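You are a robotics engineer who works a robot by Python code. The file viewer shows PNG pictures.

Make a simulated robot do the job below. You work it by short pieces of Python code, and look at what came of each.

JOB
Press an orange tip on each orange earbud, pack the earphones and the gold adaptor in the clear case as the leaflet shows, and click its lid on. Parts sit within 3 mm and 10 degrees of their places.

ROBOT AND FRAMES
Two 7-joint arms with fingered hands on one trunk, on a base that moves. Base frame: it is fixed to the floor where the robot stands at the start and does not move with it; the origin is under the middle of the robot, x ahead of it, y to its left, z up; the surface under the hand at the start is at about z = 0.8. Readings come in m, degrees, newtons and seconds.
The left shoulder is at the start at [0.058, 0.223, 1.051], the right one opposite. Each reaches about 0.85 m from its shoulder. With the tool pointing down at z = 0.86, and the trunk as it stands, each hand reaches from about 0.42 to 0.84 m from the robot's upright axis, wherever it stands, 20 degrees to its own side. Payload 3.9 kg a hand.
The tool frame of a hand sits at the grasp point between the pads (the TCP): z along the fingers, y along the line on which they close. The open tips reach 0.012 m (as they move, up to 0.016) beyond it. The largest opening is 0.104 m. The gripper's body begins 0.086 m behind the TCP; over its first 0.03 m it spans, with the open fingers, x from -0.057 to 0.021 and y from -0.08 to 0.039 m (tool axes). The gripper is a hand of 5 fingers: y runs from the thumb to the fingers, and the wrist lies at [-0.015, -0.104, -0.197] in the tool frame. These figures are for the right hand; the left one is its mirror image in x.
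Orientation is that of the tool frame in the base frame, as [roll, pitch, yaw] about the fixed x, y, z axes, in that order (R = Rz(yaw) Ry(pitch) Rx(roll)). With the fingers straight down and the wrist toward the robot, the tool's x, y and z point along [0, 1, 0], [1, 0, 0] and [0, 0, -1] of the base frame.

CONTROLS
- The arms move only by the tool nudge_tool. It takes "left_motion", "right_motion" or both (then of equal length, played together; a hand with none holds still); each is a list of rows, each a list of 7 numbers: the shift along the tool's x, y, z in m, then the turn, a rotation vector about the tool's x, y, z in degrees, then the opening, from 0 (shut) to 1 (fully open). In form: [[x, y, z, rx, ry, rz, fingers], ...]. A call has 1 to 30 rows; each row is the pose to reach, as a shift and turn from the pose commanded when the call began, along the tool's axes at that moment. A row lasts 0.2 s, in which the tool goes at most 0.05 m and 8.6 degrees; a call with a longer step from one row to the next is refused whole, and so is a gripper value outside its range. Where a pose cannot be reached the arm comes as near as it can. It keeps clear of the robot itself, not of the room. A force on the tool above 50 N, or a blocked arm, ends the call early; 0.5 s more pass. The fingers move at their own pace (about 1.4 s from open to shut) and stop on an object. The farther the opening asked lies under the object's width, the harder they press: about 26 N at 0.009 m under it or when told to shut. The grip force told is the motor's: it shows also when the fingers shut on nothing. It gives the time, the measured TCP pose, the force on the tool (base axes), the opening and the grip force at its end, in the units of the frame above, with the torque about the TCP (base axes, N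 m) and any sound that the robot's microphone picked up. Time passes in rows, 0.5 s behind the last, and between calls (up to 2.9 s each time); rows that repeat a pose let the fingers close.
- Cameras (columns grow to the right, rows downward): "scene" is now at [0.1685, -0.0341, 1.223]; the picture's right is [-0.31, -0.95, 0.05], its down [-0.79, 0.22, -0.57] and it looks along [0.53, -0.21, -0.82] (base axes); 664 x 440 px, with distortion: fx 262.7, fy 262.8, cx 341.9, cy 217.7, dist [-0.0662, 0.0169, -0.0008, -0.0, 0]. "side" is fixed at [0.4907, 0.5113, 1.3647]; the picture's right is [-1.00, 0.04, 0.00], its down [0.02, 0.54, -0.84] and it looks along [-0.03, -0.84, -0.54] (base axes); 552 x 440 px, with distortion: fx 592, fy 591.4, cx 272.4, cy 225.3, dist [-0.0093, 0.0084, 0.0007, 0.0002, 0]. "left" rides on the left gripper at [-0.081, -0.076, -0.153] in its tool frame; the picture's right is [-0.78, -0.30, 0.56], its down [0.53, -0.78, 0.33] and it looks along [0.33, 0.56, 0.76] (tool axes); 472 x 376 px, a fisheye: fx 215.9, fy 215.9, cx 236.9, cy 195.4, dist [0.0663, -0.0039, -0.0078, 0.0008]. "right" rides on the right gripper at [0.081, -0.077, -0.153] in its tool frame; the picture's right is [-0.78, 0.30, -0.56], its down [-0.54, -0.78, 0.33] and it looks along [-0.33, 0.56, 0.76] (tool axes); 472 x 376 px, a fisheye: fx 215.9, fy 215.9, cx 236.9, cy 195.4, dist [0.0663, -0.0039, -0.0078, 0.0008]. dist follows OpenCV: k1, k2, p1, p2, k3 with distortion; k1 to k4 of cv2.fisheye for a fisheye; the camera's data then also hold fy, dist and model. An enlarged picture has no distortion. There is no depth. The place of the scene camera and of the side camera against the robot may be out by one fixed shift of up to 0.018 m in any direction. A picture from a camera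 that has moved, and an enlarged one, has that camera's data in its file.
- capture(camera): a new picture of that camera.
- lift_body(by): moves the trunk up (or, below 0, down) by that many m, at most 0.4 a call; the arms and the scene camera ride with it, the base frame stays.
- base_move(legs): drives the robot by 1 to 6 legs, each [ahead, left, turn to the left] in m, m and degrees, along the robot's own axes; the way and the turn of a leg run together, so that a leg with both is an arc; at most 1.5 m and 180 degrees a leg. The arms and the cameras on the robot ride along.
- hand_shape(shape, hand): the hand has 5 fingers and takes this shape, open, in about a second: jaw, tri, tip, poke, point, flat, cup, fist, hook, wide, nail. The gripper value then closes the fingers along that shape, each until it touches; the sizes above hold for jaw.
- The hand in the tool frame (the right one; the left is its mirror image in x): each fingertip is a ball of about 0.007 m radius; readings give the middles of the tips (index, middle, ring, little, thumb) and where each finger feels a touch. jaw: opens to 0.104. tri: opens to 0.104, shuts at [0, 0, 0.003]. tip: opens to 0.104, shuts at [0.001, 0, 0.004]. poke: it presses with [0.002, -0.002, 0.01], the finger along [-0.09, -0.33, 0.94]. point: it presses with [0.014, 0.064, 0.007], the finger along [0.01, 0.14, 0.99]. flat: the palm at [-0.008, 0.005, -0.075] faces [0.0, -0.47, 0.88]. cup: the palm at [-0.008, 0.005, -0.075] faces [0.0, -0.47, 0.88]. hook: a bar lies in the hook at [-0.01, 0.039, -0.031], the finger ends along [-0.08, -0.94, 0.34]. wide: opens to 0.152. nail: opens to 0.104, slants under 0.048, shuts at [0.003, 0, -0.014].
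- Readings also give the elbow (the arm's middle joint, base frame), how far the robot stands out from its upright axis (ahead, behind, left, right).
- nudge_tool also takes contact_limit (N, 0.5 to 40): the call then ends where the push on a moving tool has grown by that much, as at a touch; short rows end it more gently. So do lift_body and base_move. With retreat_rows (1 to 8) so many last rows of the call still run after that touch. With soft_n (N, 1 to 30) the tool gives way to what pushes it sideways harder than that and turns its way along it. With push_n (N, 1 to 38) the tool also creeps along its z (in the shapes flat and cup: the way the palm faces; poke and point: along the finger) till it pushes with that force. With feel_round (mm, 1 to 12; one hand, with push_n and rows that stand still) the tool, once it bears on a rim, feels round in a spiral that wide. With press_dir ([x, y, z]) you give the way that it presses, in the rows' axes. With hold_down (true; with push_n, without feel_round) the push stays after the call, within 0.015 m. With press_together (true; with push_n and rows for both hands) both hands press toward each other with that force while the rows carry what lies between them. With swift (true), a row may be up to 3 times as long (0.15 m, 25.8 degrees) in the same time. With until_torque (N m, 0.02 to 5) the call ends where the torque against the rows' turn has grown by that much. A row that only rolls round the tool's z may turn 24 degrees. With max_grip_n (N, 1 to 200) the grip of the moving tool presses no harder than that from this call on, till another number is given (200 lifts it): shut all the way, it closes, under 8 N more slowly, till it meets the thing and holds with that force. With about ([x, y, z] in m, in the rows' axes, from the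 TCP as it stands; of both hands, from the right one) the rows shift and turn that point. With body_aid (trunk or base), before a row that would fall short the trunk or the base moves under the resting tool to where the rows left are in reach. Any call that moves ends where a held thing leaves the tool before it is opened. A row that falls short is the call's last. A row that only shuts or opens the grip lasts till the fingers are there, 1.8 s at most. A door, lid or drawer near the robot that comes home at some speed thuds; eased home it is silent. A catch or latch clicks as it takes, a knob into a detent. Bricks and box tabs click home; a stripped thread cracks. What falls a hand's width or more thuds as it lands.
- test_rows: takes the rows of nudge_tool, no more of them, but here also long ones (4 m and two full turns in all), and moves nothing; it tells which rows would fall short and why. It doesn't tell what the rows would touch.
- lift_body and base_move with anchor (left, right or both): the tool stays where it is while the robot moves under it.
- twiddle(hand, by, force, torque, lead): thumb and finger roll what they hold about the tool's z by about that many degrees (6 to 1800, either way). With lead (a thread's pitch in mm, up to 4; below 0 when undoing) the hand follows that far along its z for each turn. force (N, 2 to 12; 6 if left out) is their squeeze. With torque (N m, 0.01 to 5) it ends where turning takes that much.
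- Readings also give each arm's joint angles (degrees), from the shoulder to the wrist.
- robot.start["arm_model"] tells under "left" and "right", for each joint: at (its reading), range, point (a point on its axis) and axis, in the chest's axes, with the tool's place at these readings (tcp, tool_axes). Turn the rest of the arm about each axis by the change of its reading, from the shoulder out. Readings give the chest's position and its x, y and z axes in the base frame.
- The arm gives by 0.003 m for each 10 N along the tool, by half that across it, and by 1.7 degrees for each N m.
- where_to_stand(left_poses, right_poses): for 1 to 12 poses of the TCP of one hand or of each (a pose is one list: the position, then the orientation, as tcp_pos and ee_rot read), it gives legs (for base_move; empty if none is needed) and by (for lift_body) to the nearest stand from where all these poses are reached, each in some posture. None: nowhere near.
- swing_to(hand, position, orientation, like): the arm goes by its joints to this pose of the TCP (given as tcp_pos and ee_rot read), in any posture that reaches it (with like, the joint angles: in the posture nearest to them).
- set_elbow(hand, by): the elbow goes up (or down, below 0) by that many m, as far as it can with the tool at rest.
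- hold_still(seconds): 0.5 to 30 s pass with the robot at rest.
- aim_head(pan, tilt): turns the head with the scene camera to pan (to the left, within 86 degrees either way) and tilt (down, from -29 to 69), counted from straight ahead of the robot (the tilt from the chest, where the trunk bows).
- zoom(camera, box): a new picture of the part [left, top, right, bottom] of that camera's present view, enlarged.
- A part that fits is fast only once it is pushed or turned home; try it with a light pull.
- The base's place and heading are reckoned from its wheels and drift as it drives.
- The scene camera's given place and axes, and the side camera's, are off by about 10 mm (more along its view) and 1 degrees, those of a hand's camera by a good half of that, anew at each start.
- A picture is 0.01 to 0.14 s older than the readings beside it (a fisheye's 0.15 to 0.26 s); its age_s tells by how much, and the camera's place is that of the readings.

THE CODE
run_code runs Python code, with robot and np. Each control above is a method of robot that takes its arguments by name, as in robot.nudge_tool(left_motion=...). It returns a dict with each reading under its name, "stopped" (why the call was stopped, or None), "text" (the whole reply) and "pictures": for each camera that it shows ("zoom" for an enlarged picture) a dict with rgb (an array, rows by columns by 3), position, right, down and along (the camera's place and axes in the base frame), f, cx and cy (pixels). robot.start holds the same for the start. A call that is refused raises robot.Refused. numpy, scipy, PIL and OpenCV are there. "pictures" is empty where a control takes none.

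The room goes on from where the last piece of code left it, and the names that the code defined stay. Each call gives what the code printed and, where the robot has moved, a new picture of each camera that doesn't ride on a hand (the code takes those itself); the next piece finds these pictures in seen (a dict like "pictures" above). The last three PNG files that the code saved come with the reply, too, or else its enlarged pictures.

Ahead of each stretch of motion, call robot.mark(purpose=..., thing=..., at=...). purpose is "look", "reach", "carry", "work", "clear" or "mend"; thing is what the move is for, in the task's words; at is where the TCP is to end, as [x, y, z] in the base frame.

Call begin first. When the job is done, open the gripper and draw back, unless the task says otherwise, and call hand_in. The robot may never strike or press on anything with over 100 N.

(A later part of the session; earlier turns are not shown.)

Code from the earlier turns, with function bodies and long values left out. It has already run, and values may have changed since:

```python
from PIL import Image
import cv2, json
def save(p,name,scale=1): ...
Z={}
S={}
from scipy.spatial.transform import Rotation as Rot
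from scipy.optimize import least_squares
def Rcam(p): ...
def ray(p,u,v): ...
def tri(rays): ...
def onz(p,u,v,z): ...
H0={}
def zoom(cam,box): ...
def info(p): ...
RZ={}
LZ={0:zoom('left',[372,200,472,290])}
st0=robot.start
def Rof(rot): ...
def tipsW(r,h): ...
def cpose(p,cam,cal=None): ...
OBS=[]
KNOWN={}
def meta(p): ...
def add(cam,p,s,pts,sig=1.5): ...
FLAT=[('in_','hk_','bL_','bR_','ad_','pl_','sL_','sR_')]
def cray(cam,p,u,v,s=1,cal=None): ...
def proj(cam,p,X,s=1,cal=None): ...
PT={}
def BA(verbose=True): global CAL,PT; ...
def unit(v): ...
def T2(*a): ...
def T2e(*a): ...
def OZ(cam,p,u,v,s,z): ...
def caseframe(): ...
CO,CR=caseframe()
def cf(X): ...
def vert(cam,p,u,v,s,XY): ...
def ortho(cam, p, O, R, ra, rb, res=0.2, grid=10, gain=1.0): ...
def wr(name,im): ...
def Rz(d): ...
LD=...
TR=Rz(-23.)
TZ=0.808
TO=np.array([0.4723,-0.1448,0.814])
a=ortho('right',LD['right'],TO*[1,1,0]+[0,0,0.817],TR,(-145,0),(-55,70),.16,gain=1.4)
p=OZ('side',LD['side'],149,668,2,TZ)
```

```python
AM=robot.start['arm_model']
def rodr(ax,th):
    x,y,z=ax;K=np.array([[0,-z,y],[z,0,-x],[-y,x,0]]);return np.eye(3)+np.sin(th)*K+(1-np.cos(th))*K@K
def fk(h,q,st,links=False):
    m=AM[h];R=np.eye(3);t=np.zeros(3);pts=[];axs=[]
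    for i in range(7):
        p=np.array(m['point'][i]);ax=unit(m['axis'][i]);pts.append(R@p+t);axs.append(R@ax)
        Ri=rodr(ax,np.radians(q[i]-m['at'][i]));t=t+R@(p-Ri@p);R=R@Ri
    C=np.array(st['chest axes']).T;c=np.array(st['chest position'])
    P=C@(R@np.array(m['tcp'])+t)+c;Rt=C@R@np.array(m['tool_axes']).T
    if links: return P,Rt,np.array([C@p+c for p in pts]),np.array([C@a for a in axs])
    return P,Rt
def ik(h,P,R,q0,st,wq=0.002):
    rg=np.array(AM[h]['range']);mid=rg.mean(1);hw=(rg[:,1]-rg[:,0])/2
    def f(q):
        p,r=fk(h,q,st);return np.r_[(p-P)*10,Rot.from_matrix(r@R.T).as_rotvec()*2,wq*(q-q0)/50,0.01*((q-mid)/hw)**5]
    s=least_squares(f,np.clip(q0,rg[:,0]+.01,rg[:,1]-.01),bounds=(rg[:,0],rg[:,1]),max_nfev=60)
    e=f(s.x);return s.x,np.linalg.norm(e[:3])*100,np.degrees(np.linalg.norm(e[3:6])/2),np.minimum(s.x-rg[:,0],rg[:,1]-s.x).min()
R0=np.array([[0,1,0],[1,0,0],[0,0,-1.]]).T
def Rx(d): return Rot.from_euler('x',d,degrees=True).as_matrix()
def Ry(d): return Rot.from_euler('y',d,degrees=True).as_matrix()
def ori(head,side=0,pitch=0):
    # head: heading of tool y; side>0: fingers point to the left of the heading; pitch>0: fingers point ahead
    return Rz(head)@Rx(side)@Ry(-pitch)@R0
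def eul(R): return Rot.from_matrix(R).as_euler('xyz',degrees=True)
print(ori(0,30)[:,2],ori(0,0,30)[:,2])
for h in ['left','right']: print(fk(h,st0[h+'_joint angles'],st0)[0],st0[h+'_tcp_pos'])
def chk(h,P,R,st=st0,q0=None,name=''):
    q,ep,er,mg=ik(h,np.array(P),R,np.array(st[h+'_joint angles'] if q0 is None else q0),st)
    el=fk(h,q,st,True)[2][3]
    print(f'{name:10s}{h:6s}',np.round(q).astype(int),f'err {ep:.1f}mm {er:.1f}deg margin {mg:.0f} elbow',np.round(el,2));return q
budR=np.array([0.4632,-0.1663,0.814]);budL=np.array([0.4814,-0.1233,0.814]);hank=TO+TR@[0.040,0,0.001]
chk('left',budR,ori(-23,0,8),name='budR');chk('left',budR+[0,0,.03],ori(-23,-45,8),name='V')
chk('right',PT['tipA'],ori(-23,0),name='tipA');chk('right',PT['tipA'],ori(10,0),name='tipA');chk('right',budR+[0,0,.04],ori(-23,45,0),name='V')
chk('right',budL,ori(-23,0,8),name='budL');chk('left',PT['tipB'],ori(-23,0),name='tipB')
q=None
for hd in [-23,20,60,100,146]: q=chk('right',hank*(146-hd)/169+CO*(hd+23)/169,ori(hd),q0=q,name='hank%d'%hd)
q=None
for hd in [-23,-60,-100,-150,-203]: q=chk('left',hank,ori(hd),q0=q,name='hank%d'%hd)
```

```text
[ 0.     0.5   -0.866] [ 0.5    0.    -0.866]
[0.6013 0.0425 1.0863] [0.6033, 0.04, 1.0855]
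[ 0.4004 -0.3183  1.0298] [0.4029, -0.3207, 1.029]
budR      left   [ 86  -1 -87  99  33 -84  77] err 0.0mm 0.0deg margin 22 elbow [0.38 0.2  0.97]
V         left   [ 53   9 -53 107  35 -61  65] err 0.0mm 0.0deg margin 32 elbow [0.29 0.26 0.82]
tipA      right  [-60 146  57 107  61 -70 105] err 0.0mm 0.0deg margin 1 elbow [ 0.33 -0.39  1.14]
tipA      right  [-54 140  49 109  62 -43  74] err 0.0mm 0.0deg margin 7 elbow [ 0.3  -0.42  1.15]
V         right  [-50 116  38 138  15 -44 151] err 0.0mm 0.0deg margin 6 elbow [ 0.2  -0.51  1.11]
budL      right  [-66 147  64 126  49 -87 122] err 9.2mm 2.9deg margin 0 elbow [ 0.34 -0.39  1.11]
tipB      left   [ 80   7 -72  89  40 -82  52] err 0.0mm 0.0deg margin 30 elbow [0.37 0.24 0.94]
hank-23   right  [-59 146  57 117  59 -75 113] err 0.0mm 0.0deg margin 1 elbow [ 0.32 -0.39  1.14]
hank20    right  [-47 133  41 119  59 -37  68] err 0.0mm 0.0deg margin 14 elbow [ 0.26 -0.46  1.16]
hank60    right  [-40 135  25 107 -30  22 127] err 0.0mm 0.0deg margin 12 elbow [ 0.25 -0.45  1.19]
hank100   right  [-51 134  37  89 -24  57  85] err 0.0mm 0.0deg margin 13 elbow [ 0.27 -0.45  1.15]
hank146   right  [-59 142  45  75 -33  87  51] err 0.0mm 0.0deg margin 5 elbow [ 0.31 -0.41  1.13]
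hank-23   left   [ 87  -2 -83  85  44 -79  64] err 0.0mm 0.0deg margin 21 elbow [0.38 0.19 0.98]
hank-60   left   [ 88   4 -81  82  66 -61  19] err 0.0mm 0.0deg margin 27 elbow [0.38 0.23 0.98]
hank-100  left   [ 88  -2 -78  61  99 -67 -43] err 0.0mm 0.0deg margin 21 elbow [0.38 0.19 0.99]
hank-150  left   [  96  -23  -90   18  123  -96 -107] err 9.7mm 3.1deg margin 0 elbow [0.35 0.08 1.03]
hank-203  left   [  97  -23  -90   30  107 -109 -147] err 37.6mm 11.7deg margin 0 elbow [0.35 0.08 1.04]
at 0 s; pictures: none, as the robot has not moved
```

```python
def ikbest(h,P,R,st=st0,n=12,seed=0):
    rg=np.array(AM[h]['range']);rs=np.random.RandomState(seed);out=[]
    for i in range(n):
        q0=rg[:,0]+(rg[:,1]-rg[:,0])*rs.uniform(.15,.85,7)
        q,ep,er,mg=ik(h,np.array(P),R,q0,st,wq=0.0002)
        if ep<1 and er<.5: out.append((mg,q))
    out.sort(key=lambda x:-x[0]);return out
for nm,P,R in [('tipA',PT['tipA'],ori(-23)),('V',budR+[0,0,.04],ori(-23,45)),('budL',budL,ori(-23,0,8)),('hank',hank,ori(-23)),('hk146',CO,ori(146))]:
    o=ikbest('right',P,R)
    print(nm)
    seenq=[]
    for mg,q in o:
        if any(np.abs(q-s).max()<15 for s in seenq): continue
        seenq.append(q);print('   ',np.round(q).astype(int),round(mg),np.round(fk('right',q,st0,True)[2][3],2))
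```

```text
tipA
    [ 108   38 -107  107 -125   80  -82] 35 [ 0.32 -0.41  1.08]
    [ 115   36 -116  107   58  -75  102] 31 [ 0.32 -0.4   1.11]
    [ 78  37 -69 107  38 -98  81] 17 [ 0.31 -0.41  0.96]
    [  65   31  -52  107   27 -106   70] 9 [ 0.3  -0.38  0.9 ]
    [  43   -8   -8  107  -23 -108   20] 7 [ 0.25 -0.18  0.79]
V
    [-49 116  37 138  15 -44 151] 6 [ 0.2  -0.51  1.12]
    [  38   64  -37  138 -147   61  -75] 6 [ 0.15 -0.51  0.92]
    [  27   54  -22  138 -146   68  -87] 6 [ 0.14 -0.48  0.86]
    [ 19  18   1 138  30 -89  60] 6 [ 0.13 -0.33  0.75]
    [ 24  47 -16 138  34 -72  87] 6 [ 0.13 -0.46  0.83]
budL
    [ 115   28 -118  124 -129   89  -55] 20 [ 0.35 -0.36  1.12]
    [ 109   30 -112  124   48  -93  121] 20 [ 0.35 -0.37  1.09]
    [  94   34  -95  124   40 -104  110] 11 [ 0.34 -0.39  1.02]
    [  29  -11  -22  124  -35 -107   23] 8 [ 0.18 -0.15  0.75]
hank
    [ 109   39 -109  117 -126   84  -73] 27 [ 0.32 -0.41  1.09]
    [  84   40  -79  117   43 -100   93] 15 [ 0.31 -0.42  0.98]
    [  37  -12   -9  117  -28 -111   17] 4 [ 0.22 -0.15  0.77]
    [-60 145  58 117  59 -75 113] 2 [ 0.32 -0.4   1.14]
    [ -59  146   57  117 -121   75  -67] 1 [ 0.32 -0.39  1.14]
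hk146
    [ 108   44 -111   75  -47   95   60] 20 [ 0.3  -0.44  1.08]
    [ 105   45 -105   75  129  -98 -118] 17 [ 0.3  -0.44  1.07]
    [121 -16 136  75  51  97  -7] 7 [ 0.36 -0.15  1.16]
    [ 118  -19  128   75 -124 -102  170] 2 [ 0.36 -0.13  1.14]
at 0 s; pictures: none, as the robot has not moved
```

```python
def stand(x,y,hd,dz=0):
    R=Rz(hd);return {'chest position':R@np.array(st0['chest position'])+[x,y,dz],'chest axes':(R@np.array(st0['chest axes']).T).T}
qL0=np.array(st0['left_joint angles']);qRa=np.array([110,30,-110,107,55,-75,100.]);qRb=np.array(st0['right_joint angles'])
keysL=[('budR',budR,ori(-23,0,8)),('V',budR+[0,0,.03],ori(-23,-45,8)),('tipB',PT['tipB'],ori(-23)),('V2',budL+[0,0,.04],ori(-23,-45)),('adap',PT['adap_top'],ori(-34,-20)),('adpl',CO,ori(-34,20)),('stem',CO,ori(-124))]
keysR=[('tipA',PT['tipA'],ori(-23)),('V',budR+[0,0,.04],ori(-23,45)),('budL',budL,ori(-23,0,8)),('hank',hank,ori(-23)),('h30',hank,ori(30)),('h60',hank,ori(60)),('h100',CO,ori(100)),('h146',CO,ori(146)),('plug',CO,ori(-34)),('stem',CO,ori(56))]
for sx in [(0,0,0),(0,0,-20),(-.06,0.02,-20),(-.10,0.04,-22),(-.08,0,0),(-.06,-.05,-10)]:
    s=stand(*sx);out=[]
    for h,keys,q in [('left',keysL,qL0),('right',keysR,qRa),('right',keysR,qRb)]:
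        o=[]
        for nm,P,R in keys:
            q,ep,er,mg=ik(h,np.array(P),R,q,s,wq=0.0007);o.append(f'{nm}:{mg:.0f}'+('!' if ep>1 else ''))
        out.append(' '.join(o))
    print(sx);print('   '+'\n   '.join(out))
```

```text
(0, 0, 0)
   budR:22 V:37 tipB:32 V2:42 adap:45 adpl:0! stem:0!
   tipA:32 V:6 budL:20 hank:27 h30:29 h60:39 h100:34 h146:17 plug:19 stem:35
   tipA:1 V:6 budL:0! hank:2 h30:12 h60:12 h100:11 h146:5 plug:15 stem:25
(0, 0, -20)
   budR:18 V:20 tipB:35 V2:23 adap:26 adpl:19 stem:29
   tipA:34 V:22 budL:29 hank:35 h30:48 h60:47 h100:29 h146:9 plug:32 stem:49
   tipA:0! V:3 budL:0! hank:0! h30:0! h60:0! h100:0! h146:0! plug:0! stem:1
(-0.06, 0.02, -20)
   budR:25 V:33 tipB:42 V2:38 adap:40 adpl:17 stem:15
   tipA:29 V:35 budL:31 hank:34 h30:43 h60:39 h100:21 h146:0! plug:35 stem:48
   tipA:0! V:0 budL:0! hank:0! h30:0! h60:0! h100:0! h146:0! plug:0! stem:0!
(-0.1, 0.04, -22)
   budR:33 V:42 tipB:45 V2:47 adap:50 adpl:15 stem:5!
   tipA:21 V:48 budL:29 hank:28 h30:34 h60:26 h100:5! h146:5! plug:38 stem:42
   tipA:0! V:0! budL:0! hank:0! h30:0! h60:0! h100:0! h146:0! plug:0! stem:0!
(-0.08, 0, 0)
   budR:22 V:37 tipB:27 V2:40 adap:40 adpl:0! stem:0!
   tipA:37 V:22 budL:28 hank:33 h30:48 h60:57 h100:29 h146:8 plug:30 stem:52
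   tipA:0! V:13 budL:0! hank:0! h30:5 h60:4 h100:1 h146:0! plug:0! stem:13
(-0.06, -0.05, -10)
   budR:30 V:35 tipB:45 V2:42 adap:45 adpl:16 stem:12
   tipA:35 V:26 budL:29 hank:34 h30:49 h60:48 h100:31 h146:7 plug:31 stem:50
   tipA:0! V:3 budL:0! hank:0! h30:0! h60:0! h100:0! h146:0! plug:0! stem:3
at 0 s; pictures: none, as the robot has not moved
```

```python
def rayraw(cam,p,u,v,s=1):
    o,d=ray(p,(u+.5)/s-.5,(v+.5)/s-.5);R=Rot.from_matrix(Rcam(p)).as_matrix();o2,R2=cpose(p,cam);return o2,R2@(R.T@d)
sc=st0['pictures']['scene'];sd=st0['pictures']['side']
print('BR',tri([rayraw('scene',sc,797,336,2),rayraw('right',H0['right'],421,378,2)]))
print('TR',tri([rayraw('scene',sc,841,48,2),rayraw('right',H0['right'],664,191,2)]))
print('BL',tri([rayraw('scene',sc,454,310,2),rayraw('right',H0['right'],213,108,2),rayraw('left',H0['left'],578,437,2)]))
print('TL',tri([rayraw('scene',sc,432,19,2),rayraw('left',H0['left'],436,174,2)]))
robot.mark(purpose='reach',thing='orange earbud (left one)',at=[0.481,-0.123,0.82])
r=robot.hand_shape(shape='tip',hand='right');print(r['text'])
robot.mark(purpose='reach',thing='orange tip',at=[0.545,-0.093,0.82])
r=robot.hand_shape(shape='tip',hand='left');print(r['text']);ST=r
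```

```text
BR (array([ 0.5545, -0.3364,  0.8141]), [np.float64(0.0005197216959726171), np.float64(0.0005197216959726326)])
TR (array([ 0.6951, -0.3919,  1.067 ]), [np.float64(0.0008342770276529415), np.float64(0.0008342770276529806)])
BL (array([0.7112, 0.0492, 0.8092]), [np.float64(0.0007679142778720419), np.float64(0.00046652335118281584), np.float64(0.0005831660937943597)])
TL (array([ 0.8438, -0.006 ,  1.0676]), [np.float64(1.1555313283211924e-05), np.float64(1.1555313283244577e-05)])
clock: 0.9
left_tcp_pos: [0.6038, 0.0401, 1.0854]
left_ee_rot: [-180.0, -0.1, 90.0]
left_wrist_force: [-0.4, 0.3, -0.2]
left_wrist_torque: [0.04, -0.01, 0.02]
left_grip_width: 0.1038
left_grasp_force: 0.0
left_shape: jaw
left_fingertips: [[-0.0069, 0.057, 0.0027], [0.0111, 0.0598, 0.004], [0.0283, 0.0602, -0.0001], [0.043, 0.0569, -0.0194], [-0.0002, -0.0591, 0.0021]]
left_joint angles: [98.7, 3.4, -38.7, 75.0, 34.9, -114.5, 40.1]
left_elbow: [0.3845, 0.2325, 1.0623]
right_tcp_pos: [0.4033, -0.3204, 1.0288]
right_ee_rot: [-179.9, -0.1, 90.1]
right_wrist_force: [0.0, 0.4, -0.2]
right_wrist_torque: [-0.02, -0.01, -0.03]
right_grip_width: 0.1029
right_grasp_force: 0.0
right_shape: tip
right_fingertips: [[0.0002, 0.0577, 0.003], [-0.0085, -0.0038, -0.0416], [-0.0252, -0.0084, -0.0511], [-0.0362, -0.0082, -0.0554], [0.0004, -0.059, 0.0015]]
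right_joint angles: [18.2, 116.9, 15.8, 127.1, 100.9, -64.2, 45.0]
right_elbow: [0.0547, -0.5131, 1.2068]
trunk travel left (down, up): [-0.175, 0.216]
robot x, y, heading: [0.0013, 0.0006, 0.0]
stands out: [0.68, 0.424, 0.302, 0.595]
chest position: [0.0196, -0.0018, 1.0558]
chest axes: [[0.9858, 0.0003, -0.168], [0.0, 1.0, 0.0016], [0.168, -0.0016, 0.9858]]
head pan, tilt: [-18.1, 45.9]
clock: 1.8
left_tcp_pos: [0.6038, 0.0401, 1.0854]
left_ee_rot: [-180.0, -0.1, 90.1]
left_wrist_force: [0.3, -0.9, 0.6]
left_wrist_torque: [0.0, -0.02, 0.0]
left_grip_width: 0.1032
left_grasp_force: 0.2
left_shape: tip
left_fingertips: [[0.001, 0.0581, 0.003], [0.0097, -0.0037, -0.0414], [0.025, -0.0076, -0.0508], [0.0358, -0.0094, -0.0563], [-0.0002, -0.0591, 0.0021]]
left_joint angles: [98.7, 3.4, -38.7, 75.0, 34.9, -114.5, 40.1]
left_elbow: [0.3845, 0.2325, 1.0623]
right_tcp_pos: [0.4033, -0.3205, 1.0287]
right_ee_rot: [-179.9, -0.1, 90.1]
right_wrist_force: [-0.2, 0.2, -1.5]
right_wrist_torque: [0.02, -0.04, 0.01]
right_grip_width: 0.104
right_grasp_force: 0.0
right_shape: tip
right_fingertips: [[-0.0008, 0.0575, 0.0019], [-0.0095, -0.0036, -0.0467], [-0.0259, -0.0073, -0.0548], [-0.036, -0.0077, -0.0611], [0.0002, -0.06, 0.0033]]
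right_joint angles: [18.2, 116.9, 15.8, 127.1, 101.0, -64.2, 44.9]
right_elbow: [0.0547, -0.5131, 1.2068]
trunk travel left (down, up): [-0.175, 0.216]
robot x, y, heading: [0.0013, 0.0006, 0.0]
stands out: [0.671, 0.424, 0.302, 0.595]
chest position: [0.0196, -0.0018, 1.0558]
chest axes: [[0.9858, 0.0003, -0.168], [0.0, 1.0, 0.0016], [0.168, -0.0016, 0.9858]]
head pan, tilt: [-18.1, 45.9]
at 2 s; pictures: scene, side
```

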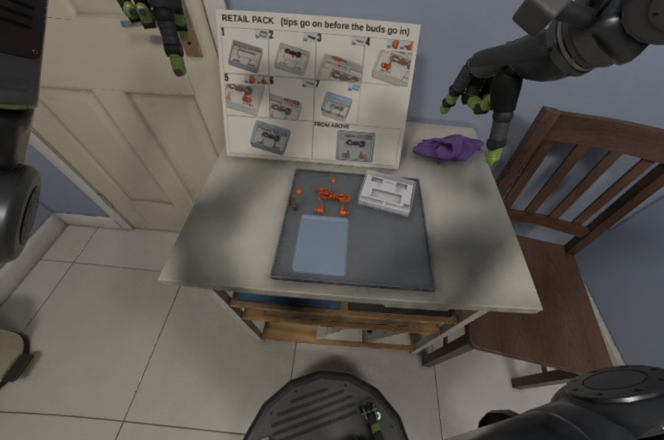

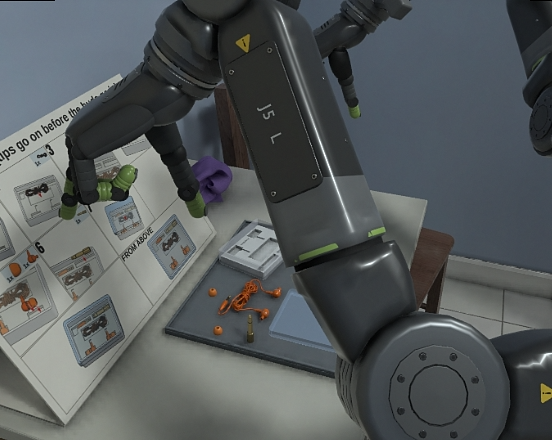

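```python
a=zoom('side',[40,100,230,250]);b=zoom('scene',[425,60,545,170])
def show(p,name,s=2,g=1.5): save({'rgb':np.clip(p['rgb'].astype(float)*g,0,255).astype(np.uint8)},name,s)
# overlay tool-frame grid (x=0.03 plane) for the left hand
def ov_pts(cam,p,pts,s=2,g=1.5,col=(255,0,0),labels=None,im=None,rad=None):
    if im is None:
        im=np.array(Image.fromarray(np.clip(p['rgb'].astype(float)*g,0,255).astype(np.uint8)).resize((int(p['rgb'].shape[1]*s),int(p['rgb'].shape[0]*s)),Image.LANCZOS))
    if len(pts):
      for i,uv in enumerate(proj(cam,p,np.array(pts),s)):
        if np.abs(uv).max()>1e4: continue
        c=(int(round(uv[0]*16)),int(round(uv[1]*16)))
        cv2.circle(im,c,24,col,-1,cv2.LINE_AA,4)
        if labels: cv2.putText(im,labels[i],(int(uv[0])+3,int(uv[1])-3),0,.38,col,1)
    return im
P=np.array(ST['left_tcp_pos']);R=Rof(ST['left_ee_rot'])
g=[(0.04,y,z) for y in np.arange(-.06,.081,.02) for z in np.arange(-.12,.001,.02)]
im=ov_pts('side',a,[P+R@np.array(x) for x in g],labels=['%d,%d'%(round(x[1]*1e3),round(x[2]*1e3)) for x in g],col=(255,255,0))
im=ov_pts('side',a,tipsW(ST,'left'),im=im);wr('z0.png',im)
wr('z1.png',ov_pts('scene',b,tipsW(ST,'right')))
```

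```text
at 2 s; pictures: z0.png, z1.png
```

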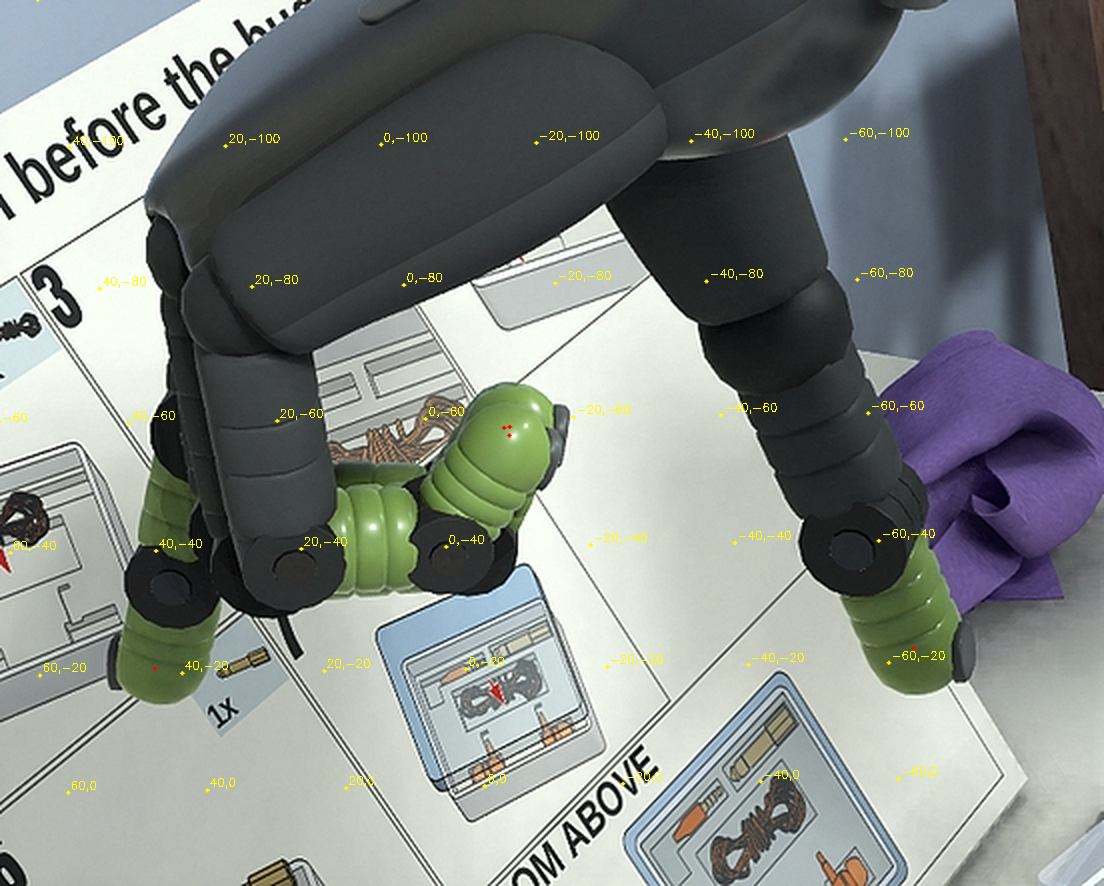

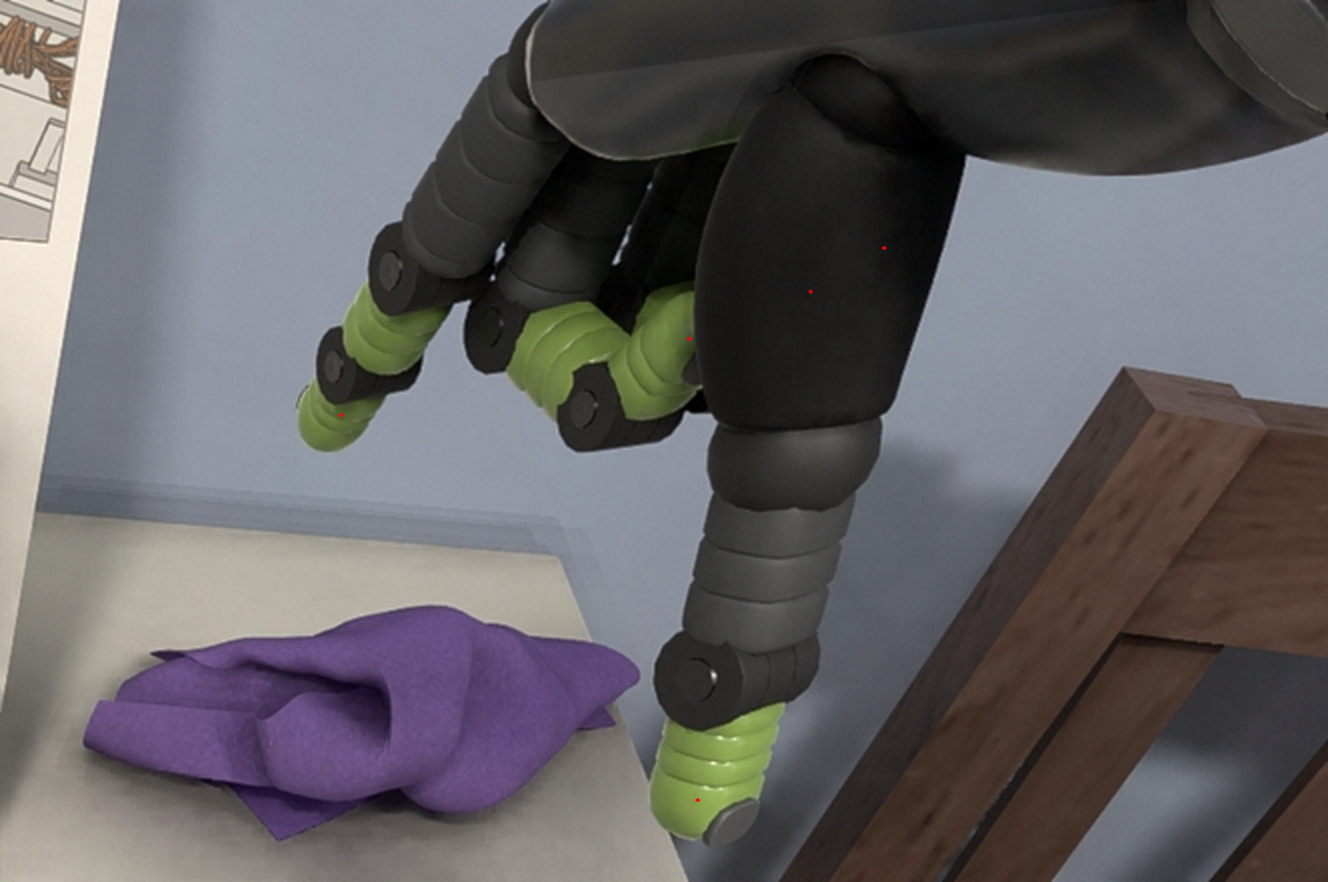

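```python
from scipy.spatial.transform import Slerp
from scipy.interpolate import PchipInterpolator
CMD={h:(np.array(ST[h+'_tcp_pos']),Rof(ST[h+'_ee_rot']),1.0) for h in ['left','right']}
def pose(h,r=None):
    r=r or ST;return np.array(r[h+'_tcp_pos']),Rof(r[h+'_ee_rot'])
def path(h,wps,v=0.035,w=7.,n=None,ease=True):
    P0,R0_,g0=CMD[h];Ps=[P0];Rs=[R0_];gs=[g0]
    for P,R,g in wps:
        Ps.append(Ps[-1] if P is None else np.array(P,float));Rs.append(Rs[-1] if R is None else R);gs.append(gs[-1] if g is None else g)
    d=[max(np.linalg.norm(Ps[i+1]-Ps[i])/v,np.degrees(Rot.from_matrix(Rs[i+1]@Rs[i].T).magnitude())/w,abs(gs[i+1]-gs[i])/0.16,.3) for i in range(len(Ps)-1)]
    t=np.r_[0,np.cumsum(d)];N=n or int(np.ceil(t[-1]*(1.15 if ease else 1)))
    s=np.arange(1,N+1)/N
    if ease: s=0.85*s+0.15*(3*s**2-2*s**3)
    tt=np.clip(s*t[-1],0,t[-1])
    Pi=PchipInterpolator(t,np.array(Ps))(tt) if len(Ps)>2 else Ps[0]+np.outer(tt/t[-1],Ps[1]-Ps[0])
    Ri=Slerp(t,Rot.from_matrix(np.array(Rs)))(tt).as_matrix();gi=np.interp(tt,t,gs)
    return [(Pi[i],Ri[i],float(gi[i])) for i in range(N)]
def rows(h,pts):
    P0,R0_,_=CMD[h]
    return [[*map(float,R0_.T@(P-P0)),*map(float,Rot.from_matrix(R0_.T@R).as_rotvec(degrees=True)),float(np.clip(g,0,1))] for P,R,g in pts]
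def rep(r,hs=('left','right')):
    for h in hs:
        P,R=pose(h,r);c=CMD[h]
        print(h,P,np.round(r[h+'_ee_rot'],1),'dev mm',np.round((P-c[0])*1e3,1),'deg %.1f'%np.degrees(Rot.from_matrix(R@c[1].T).magnitude()),'F',r[h+'_wrist_force'],'w',r[h+'_grip_width'],'g',r[h+'_grasp_force'])
        print('    q',np.round(r[h+'_joint angles']).astype(int),'idx',r[h+'_fingertips'][0],'th',r[h+'_fingertips'][4])
    std=('clock','left_','right_','trunk travel','robot x','stands out','chest ','head pan')
    for l in r['text'].split('\n'):
        if not l.startswith(std) or 'touch' in l or 'mean' in l: print('  >',l)
    if r['stopped']: print('STOPPED',r['stopped'])
def play(left=None,right=None,quiet=False,sync=False,**kw):
    global ST
    d={h:p for h,p in (('left',left),('right',right)) if p}
    n=max(len(p) for p in d.values())
    for h in d: d[h]=d[h]+[d[h][-1]]*(n-len(d[h]))
    r=robot.nudge_tool(**{h+'_motion':rows(h,p) for h,p in d.items()},**kw);ST=r
    for h,p in d.items():
        P,R=pose(h,r)
        if r['stopped'] or sync or np.linalg.norm(P-p[-1][0])>0.008: CMD[h]=(P,R,p[-1][2])
        else: CMD[h]=p[-1]
    if not quiet: rep(r,list(d))
    return r
def test(left=None,right=None):
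    d={h:p for h,p in (('left',left),('right',right)) if p}
    n=max(len(p) for p in d.values())
    for h in d: d[h]=d[h]+[d[h][-1]]*(n-len(d[h]))
    print(robot.test_rows(**{h+'_motion':rows(h,p) for h,p in d.items()})['text'])
def seg(a,b,r0,r1,n): return [np.r_[np.array(a)+(np.array(b)-np.array(a))*t,r0+(r1-r0)*t] for t in np.linspace(0,1,n)]
def handsph(h,P,R,w=0.012):
    yi=w/2+.0065;yt=-w/2-.0075
    S_=seg((0,yi,.003),(.001,yi+.007,-.010),.0068,.0075,4)+seg((.001,yi+.007,-.010),(.004,yi*.6+.024,-.035),.0075,.009,5)+seg((.004,yi*.6+.024,-.035),(.01,.03,-.085),.009,.012,6)
    S_+=seg((0,yt,.003),(0,yt-.006,-.014),.0078,.009,4)+seg((0,yt-.006,-.014),(0,yt*.6-.022,-.05),.009,.012,5)+seg((0,yt*.6-.022,-.05),(0,-.04,-.105),.013,.022,5)
    for x,z in ((-.011,-.027),(-.027,-.031),(-.042,-.037)):
        S_+=seg((x,.028,-.085),(x,.025,z),.01,.0085,5)+seg((x,.025,z),(x,.003,z),.008,.008,3)+seg((x,.003,z),(x+.002,-.007,z-.018),.007,.007,2)
    for x in (.002,-.018,-.038): S_+=seg((x,.02,-.1),(x*.5-.008,-.06,-.14),.02,.028,4)
    S_+=seg((-.015,-.07,-.155),(-.015,-.104,-.197),.04,.05,3)+[np.array([.085,-.082,-.162,.028]),np.array([.05,-.09,-.17,.02])]
    S_=np.array(S_)
    if h=='left': S_[:,0]*=-1
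    return np.c_[P+S_[:,:3]@R.T,S_[:,3]]
def clear(A,B):
    D=np.linalg.norm(A[:,None,:3]-B[None,:,:3],axis=2)-A[:,None,3]-B[None,:,3];i,j=np.unravel_index(D.argmin(),D.shape);return round(D.min()*1e3,1),int(i),int(j)
ADAP=np.array(seg((0.5011,-0.075,0.812),(0.5011,-0.075,0.852),.005,.0035,8))
def low(A): return round(((A[:,2]-A[:,3]).min()-TZ)*1e3,1)
def meet(hB,C,head,e,beta,pit,rho,gap=0):
    sg=1 if hB=='right' else -1
    Rb=Rz(head)@Rx(sg*e);u=Rb@np.array([0,sg,0.]);RB=Rb@Ry(-pit)@Rx(sg*beta)@R0
    PB=C+u*0.001+Rb[:,2]*0.003-RB[:,2]*.003
    RA=Rb@Ry(-rho)@Rx(-sg*90)@R0
    PA=C+u*(0.015+gap)-RA[:,2]*.003
    return PB,RB,PA,RA,u
for head,e,beta,rho in [(-10,45,10,0),(-10,45,10,40),(-10,45,10,70),(0,45,10,70),(0,50,10,60),(0,50,10,90),(10,45,10,70)]:
    C=np.array([0.48,-0.14,0.86]);PB,RB,PA,RA,u=meet('right',C,head,e,beta,10,rho)
    A=handsph('left',PA,RA);B=handsph('right',PB,RB)
    print((head,e,beta,rho),'hands',clear(A,B),'big',clear(A[29:],B[29:]),'adap',clear(A,ADAP)[0],'low',low(A),low(B))
    chk('left',PA,RA);chk('right',PB,RB,q0=qRa)
```

```text
(-10, 45, 10, 0) hands (np.float64(-1.6), 15, 15) big (np.float64(57.3), 7, 7) adap 6.3 low 52.7 35.4
          left   [ 57  12 -50 109  37 -71  74] err 0.0mm 0.0deg margin 35 elbow [0.3  0.27 0.84]
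          right  [ 56  71 -65 134  14 -37 125] err 0.0mm 0.0deg margin 10 elbow [ 0.15 -0.53  0.97]
(-10, 45, 10, 40) hands (np.float64(0.9), 0, 0) big (np.float64(49.1), 4, 4) adap 21.6 low 48.7 35.4
          left   [ 49  12 -40 102  62 -53  14] err 0.0mm 0.0deg margin 35 elbow [0.27 0.28 0.81]
          right  [ 56  71 -65 134  14 -37 125] err 0.0mm 0.0deg margin 10 elbow [ 0.15 -0.53  0.97]
(-10, 45, 10, 70) hands (np.float64(3.6), 0, 1) big (np.float64(44.9), 4, 4) adap 22.0 low 45.8 35.4
          left   [ 49   6 -33  90  87 -61 -35] err 0.0mm 0.0deg margin 29 elbow [0.28 0.25 0.81]
          right  [ 56  71 -65 134  14 -37 125] err 0.0mm 0.0deg margin 10 elbow [ 0.15 -0.53  0.97]
(0, 45, 10, 70) hands (np.float64(3.6), 0, 1) big (np.float64(44.9), 4, 4) adap 28.1 low 45.8 35.4
          left   [ 46   9 -36  99  76 -52 -22] err 0.0mm 0.0deg margin 32 elbow [0.26 0.27 0.8 ]
          right  [ 70  74 -78 128  26 -21 113] err 0.0mm 0.0deg margin 16 elbow [ 0.16 -0.53  1.  ]
(0, 50, 10, 60) hands (np.float64(2.5), 0, 1) big (np.float64(45.8), 4, 4) adap 33.1 low 48.2 30.3
          left   [ 50  13 -42 104  63 -51   1] err 0.0mm 0.0deg margin 36 elbow [0.28 0.28 0.81]
          right  [ 57  73 -67 127  25 -17 114] err 0.0mm 0.0deg margin 17 elbow [ 0.15 -0.53  0.98]
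(0, 50, 10, 90) hands (np.float64(6.3), 0, 1) big (np.float64(44.1), 4, 6) adap 25.5 low 47.0 30.3
          left   [ 52   7 -35  91  86 -63 -46] err 0.0mm 0.0deg margin 30 elbow [0.29 0.25 0.82]
          right  [ 57  73 -67 127  25 -17 114] err 0.0mm 0.0deg margin 17 elbow [ 0.15 -0.53  0.98]
(10, 45, 10, 70) hands (np.float64(3.6), 0, 1) big (np.float64(44.9), 4, 4) adap 30.3 low 45.8 35.4
          left   [ 47  16 -45 107  58 -40   0] err 0.0mm 0.0deg margin 37 elbow [0.26 0.3  0.8 ]
          right  [ 87  73 -95 121  69  -9  71] err 0.0mm 0.0deg margin 23 elbow [ 0.17 -0.53  1.02]
at 2 s; pictures: none, as the robot has not moved
```

```python
RtB=ori(-70)
tipB=PT['tipB'].copy()
p=path('left',[([0.56,-0.06,0.94],ori(-55),0.3),([tipB[0],tipB[1],0.845],RtB,0.21)])
print(len(p),[clear(handsph('left',P,R,g*.104),ADAP)[0] for P,R,g in p[-5:]],clear(handsph('left',np.array([tipB[0],tipB[1],0.819]),RtB,.022),ADAP))
test(left=p)
robot.mark(purpose='reach',thing='orange tip',at=[float(tipB[0]),float(tipB[1]),0.819])
r=play(left=p)
def look(cam,X,half=0.03,fmax=None):
    # enlarged picture centred on a world point
    p=robot.capture(camera=cam)['pictures'][cam];o,R=cpose(p,cam);x=R.T@(np.array(X)-o)
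    K=np.array([[p['f'],0,p['cx']],[0,p['fy'],p['cy']],[0,0,1.]])
    if p['model']=='fisheye': uv=cv2.fisheye.projectPoints(x.reshape(1,1,3),np.zeros(3),np.zeros(3),K,np.array(p['dist'],float))[0].ravel()
    else: uv=cv2.projectPoints(x.reshape(1,1,3),np.zeros(3),np.zeros(3),K,np.array(p['dist'],float))[0].ravel()
    hh=max(p['f']*half/np.linalg.norm(x),12);H,W=p['rgb'].shape[:2]
    asp=1 if p['model']=='fisheye' else W/H
    return zoom(cam,[max(uv[0]-hh*asp,0),max(uv[1]-hh,0),min(uv[0]+hh*asp,W),min(uv[1]+hh,H)])
L1=look('left',tipB+[0,0,.012],.045);S1=look('scene',tipB+[0,0,.012],.04);D1=look('side',tipB+[0,0,.012],.04)
for i,(c,p) in enumerate([('left',L1),('scene',S1),('side',D1)]):
    im=ov_pts(c,p,[PT[k] for k in ['tipB','tipA','adap_top','plugtip','plugrear','budLstem']],col=(0,255,255),g=1.3);wr(f'z{i}.png',ov_pts(c,p,tipsW(ST,'left')[[0,4]],im=im))
```

```text
13 [np.float64(98.1), np.float64(75.4), np.float64(51.7), np.float64(32.5), np.float64(24.0)] (np.float64(21.2), 21, 7)
every row is in reach
left fingertips at the last pose, as now bent (base frame): [[0.563, -0.146, 0.843], [0.55, -0.085, 0.888], [0.564, -0.076, 0.896], [0.574, -0.071, 0.902], [0.523, -0.036, 0.844]]
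left [ 0.545  -0.0906  0.8462] [-179.8    0.1   19.9] dev mm [0.1 2.3 1.2] deg 0.2 F [-0.1, -1.0, -0.3] w 0.0223 g 0.0
    q [ 78   8 -58  80  68 -75  -9] idx [-0.0013, 0.0171, 0.0038] th [-0.0005, -0.0194, 0.0024]
  > left joints allow a turn about the tool's z of: [70.0, -140.0]
at 6 s; pictures: scene, side, z0.png, z1.png, z2.png
```

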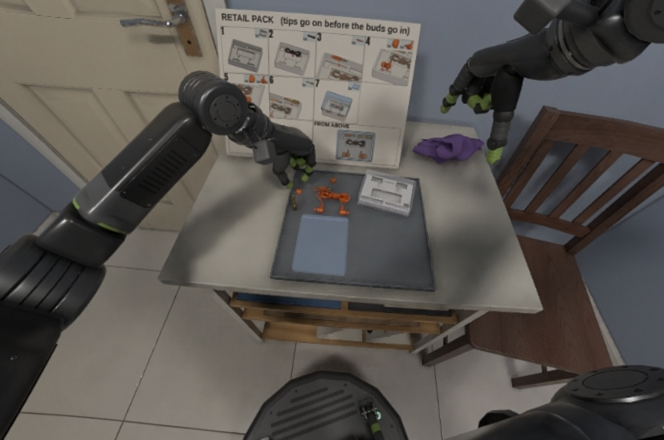

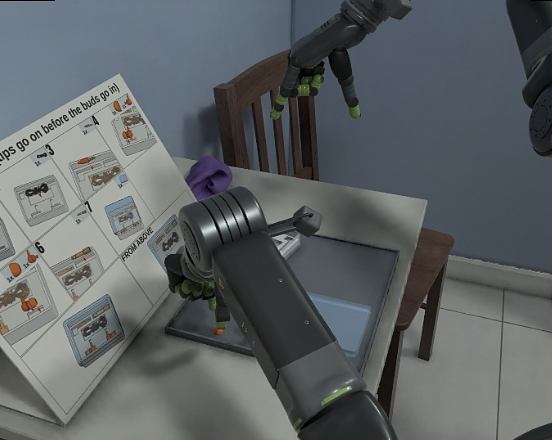

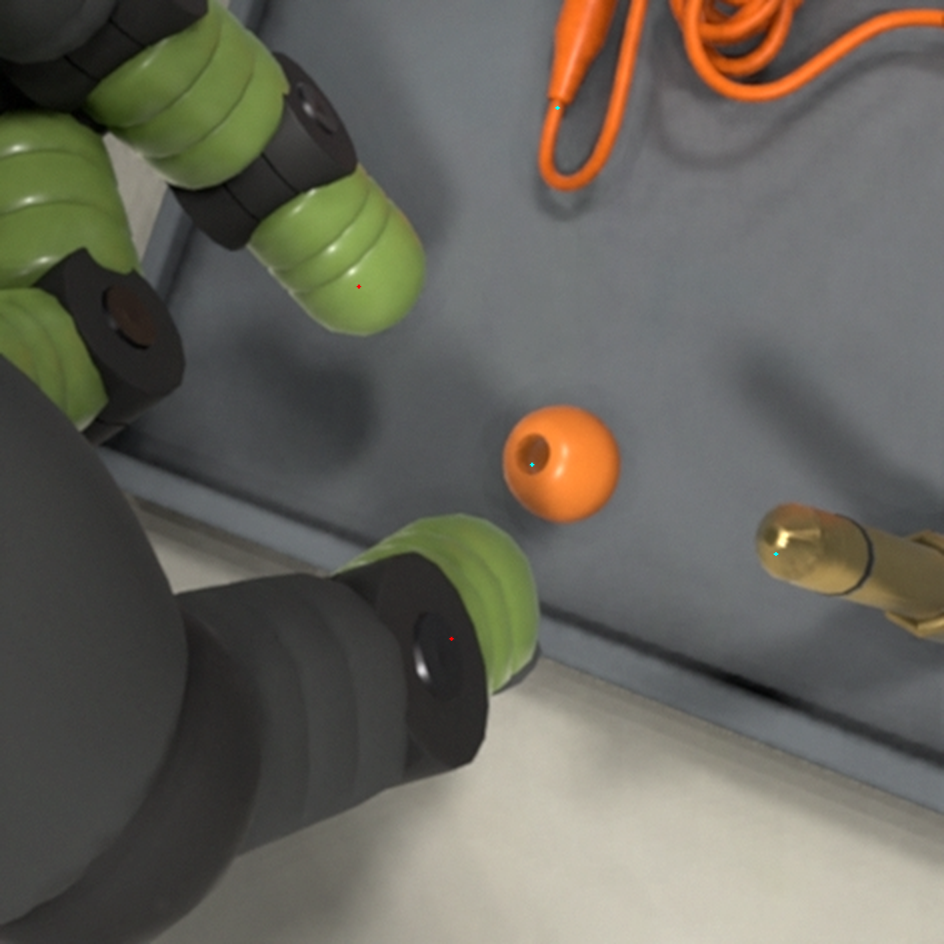

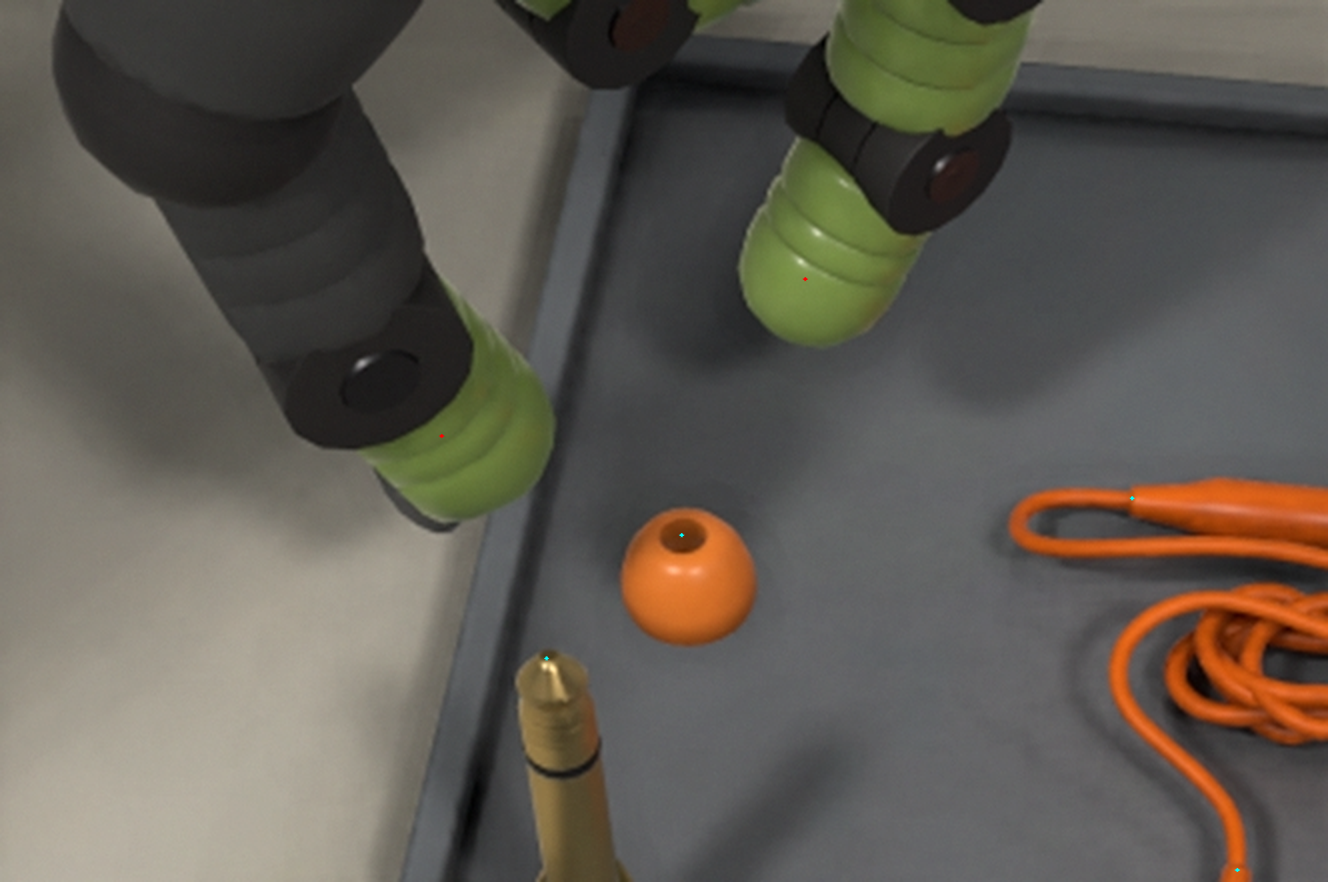

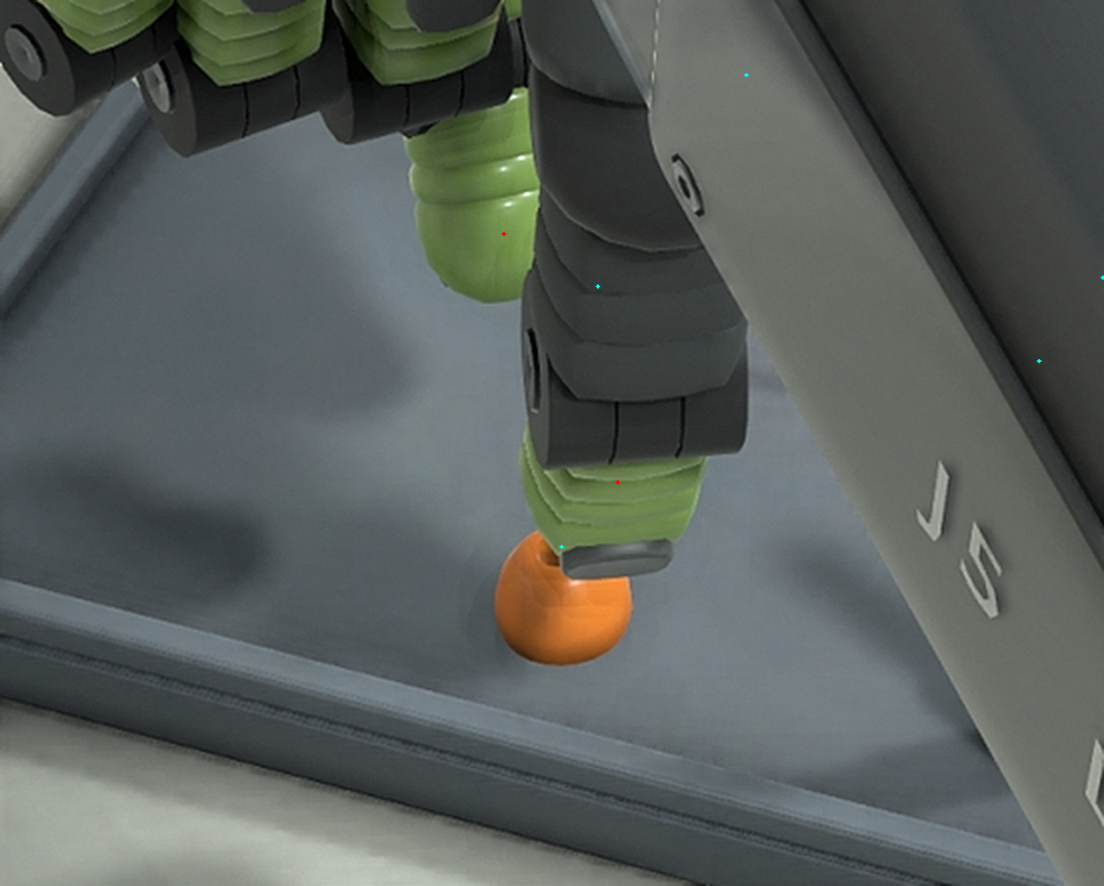

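```python
HC={}
for h in ['left','right']:
    P,R=pose(h,st0);p=H0[h];HC[h]=(R.T@(p['position']-P),R.T@Rot.from_matrix(Rcam(p)).as_matrix());print(h,HC[h][0],HC[h][1].T)
def now(h,p=None):
    p=p or robot.capture(camera=h)['pictures'][h]
    R=Rot.from_matrix(Rcam(p)).as_matrix()@HC[h][1].T;return p['position']-R@HC[h][0],R
P,R=now('left');print(P,eul(R),CMD['left'][0])
def tf(X): return np.round((np.array(X)-TO)@TR*1e3,1)
print('tipB',tf(PT['tipB']),'adaptor',tf(PT['adap_top']))
# rim: inner foot seen by the scene camera, top edges seen by scene and side
for z in [0.808,0.812,0.814,0.816]:
    print(z,'scene',[tf(OZ('scene',S1,u,v,2,z))[1] for u,v in [(480,540),(518,540),(537,540)]],'side',[tf(OZ('side',D1,u,v,2,z))[1] for u,v in [(500,708),(500,745),(500,762)]],'left',[tf(OZ('left',L1,u,v,2,z))[1] for u,v in [(700,665),(700,682),(700,715)]])
for hd in [-23,-33,-40]:
    print(hd,clear(handsph('left',np.array([tipB[0],tipB[1],0.819]),ori(hd),.018),ADAP))
```

```text
left [-0.0806 -0.0753 -0.1536] [[-0.7768 -0.2971  0.5553]
 [ 0.5336 -0.7789  0.3296]
 [ 0.3346  0.5523  0.7635]]
right [ 0.0822 -0.0777 -0.1523] [[-0.7772  0.2958 -0.5554]
 [-0.5341 -0.7768  0.3337]
 [-0.3327  0.556   0.7617]]
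[ 0.5444 -0.0927  0.8464] [179.9668   0.0893  19.8928] [ 0.5449 -0.0929  0.845 ]
tipB [46.6 76.2  3.7] adaptor [-0.4 75.5 40.4]
0.808 scene [np.float64(96.8), np.float64(93.3), np.float64(91.6)] side [np.float64(87.8), np.float64(92.0), np.float64(93.9)] left [np.float64(89.5), np.float64(91.1), np.float64(94.0)]
0.812 scene [np.float64(95.6), np.float64(92.2), np.float64(90.5)] side [np.float64(91.5), np.float64(95.6), np.float64(97.5)] left [np.float64(89.2), np.float64(90.7), np.float64(93.6)]
0.814 scene [np.float64(95.1), np.float64(91.7), np.float64(89.9)] side [np.float64(93.3), np.float64(97.5), np.float64(99.4)] left [np.float64(89.0), np.float64(90.5), np.float64(93.3)]
0.816 scene [np.float64(94.5), np.float64(91.1), np.float64(89.4)] side [np.float64(95.1), np.float64(99.3), np.float64(101.2)] left [np.float64(88.8), np.float64(90.3), np.float64(93.1)]
-23 (np.float64(4.8), 22, 7)
-33 (np.float64(6.0), 22, 7)
-40 (np.float64(7.9), 22, 7)
at 6 s; pictures: none, as the robot has not moved
```

```python
M=np.diag([-1,1,1.])
Rr=HC['right'][1];Rl=M@HC['left'][1]@M
Rm=Rot.from_matrix([Rr,Rl]).mean().as_matrix()
HC={'right':(np.array([0.0812,-0.0766,-0.153]),Rm),'left':(np.array([-0.0812,-0.0764,-0.153]),M@Rm@M)}
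P,R=now('left',L1);print(P,eul(R))
ft=np.array(ST['left_fingertips']);KNOWN['li1']=P+R@np.array([-0.0005,0.0176,0.0035]);KNOWN['lt1']=P+R@np.array([-0.0002,-0.019,0.0028])
add('left',L1,2,{'tipB':(533,454),'plugrear':(559,103),'li1':(359,268)},3)
add('scene',S1,2,{'li1':(815,273),'lt1':(468,434)},6)
add('side',D1,2,{'li1':(490,228)},6)
OBS[:]=[o for o in OBS if not(o[0]=='left' and o[2]=='adap_top')]
BA();print(PT['tipB'],PT['li1']-KNOWN['li1'],PT['hk_farL'])
tipB=PT['tipB'].copy()
RtB=ori(-45)
p=path('left',[([tipB[0],tipB[1],0.829],RtB,0.18)])
print([clear(handsph('left',P,R,g*.104),ADAP)[0] for P,R,g in p])
r=play(left=p)
print(now('left')[0])
L2=look('left',tipB,.03);S2=look('scene',tipB,.03)
P,R=now('left',L2)
for i,(c,p) in enumerate([('left',L2),('scene',S2)]):
    im=ov_pts(c,p,[PT[k] for k in ['tipB','tipA','adap_top','plugtip','plugrear','budLstem']],col=(0,255,255),g=1.3);wr(f'z{i}.png',ov_pts(c,p,P+np.array(ST['left_fingertips'])[[0,4]]@R.T,im=im))
```

```text
[ 0.5453 -0.0931  0.8469] [-179.9106    0.0443   19.93  ]
scene [ 11.7449  -7.1416 -17.3845] [1.2691 0.178  0.0668] sd [2.2 1.4 0.8]
side [-1.3257 -5.753  12.0802] [-0.2544 -0.1934 -0.2891] sd [2.2 1.5 1.9]
left [ 6.3458 -0.7461  4.2672] [ 0.1653 -0.2374 -0.2952] sd [0.9 1.  1.4]
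right [-4.3801  6.9394  0.0701] [-0.5552  0.0144  0.3859] sd [1.1 1.3 1.1]
rms 0.44777904526585477
[ 0.5449 -0.0935  0.8183] [-0.0004  0.0008 -0.001 ] [ 0.5048 -0.2487  0.821 ]
[np.float64(21.7), np.float64(19.4), np.float64(16.5), np.float64(14.2), np.float64(12.0)]
left [ 0.5432 -0.093   0.8293] [-180.     0.2   45.1] dev mm [-1.7  0.5  0.3] deg 0.2 F [0.5, -0.3, -0.1] w 0.0186 g 0.1
    q [ 76   8 -62  88  50 -77  23] idx [-0.0011, 0.0156, 0.0038] th [-0.0004, -0.0154, 0.0032]
  > left joints allow a turn about the tool's z of: [90.0, -120.0]
[ 0.5438 -0.0937  0.8309]
at 7 s; pictures: scene, side, z0.png, z1.png
```

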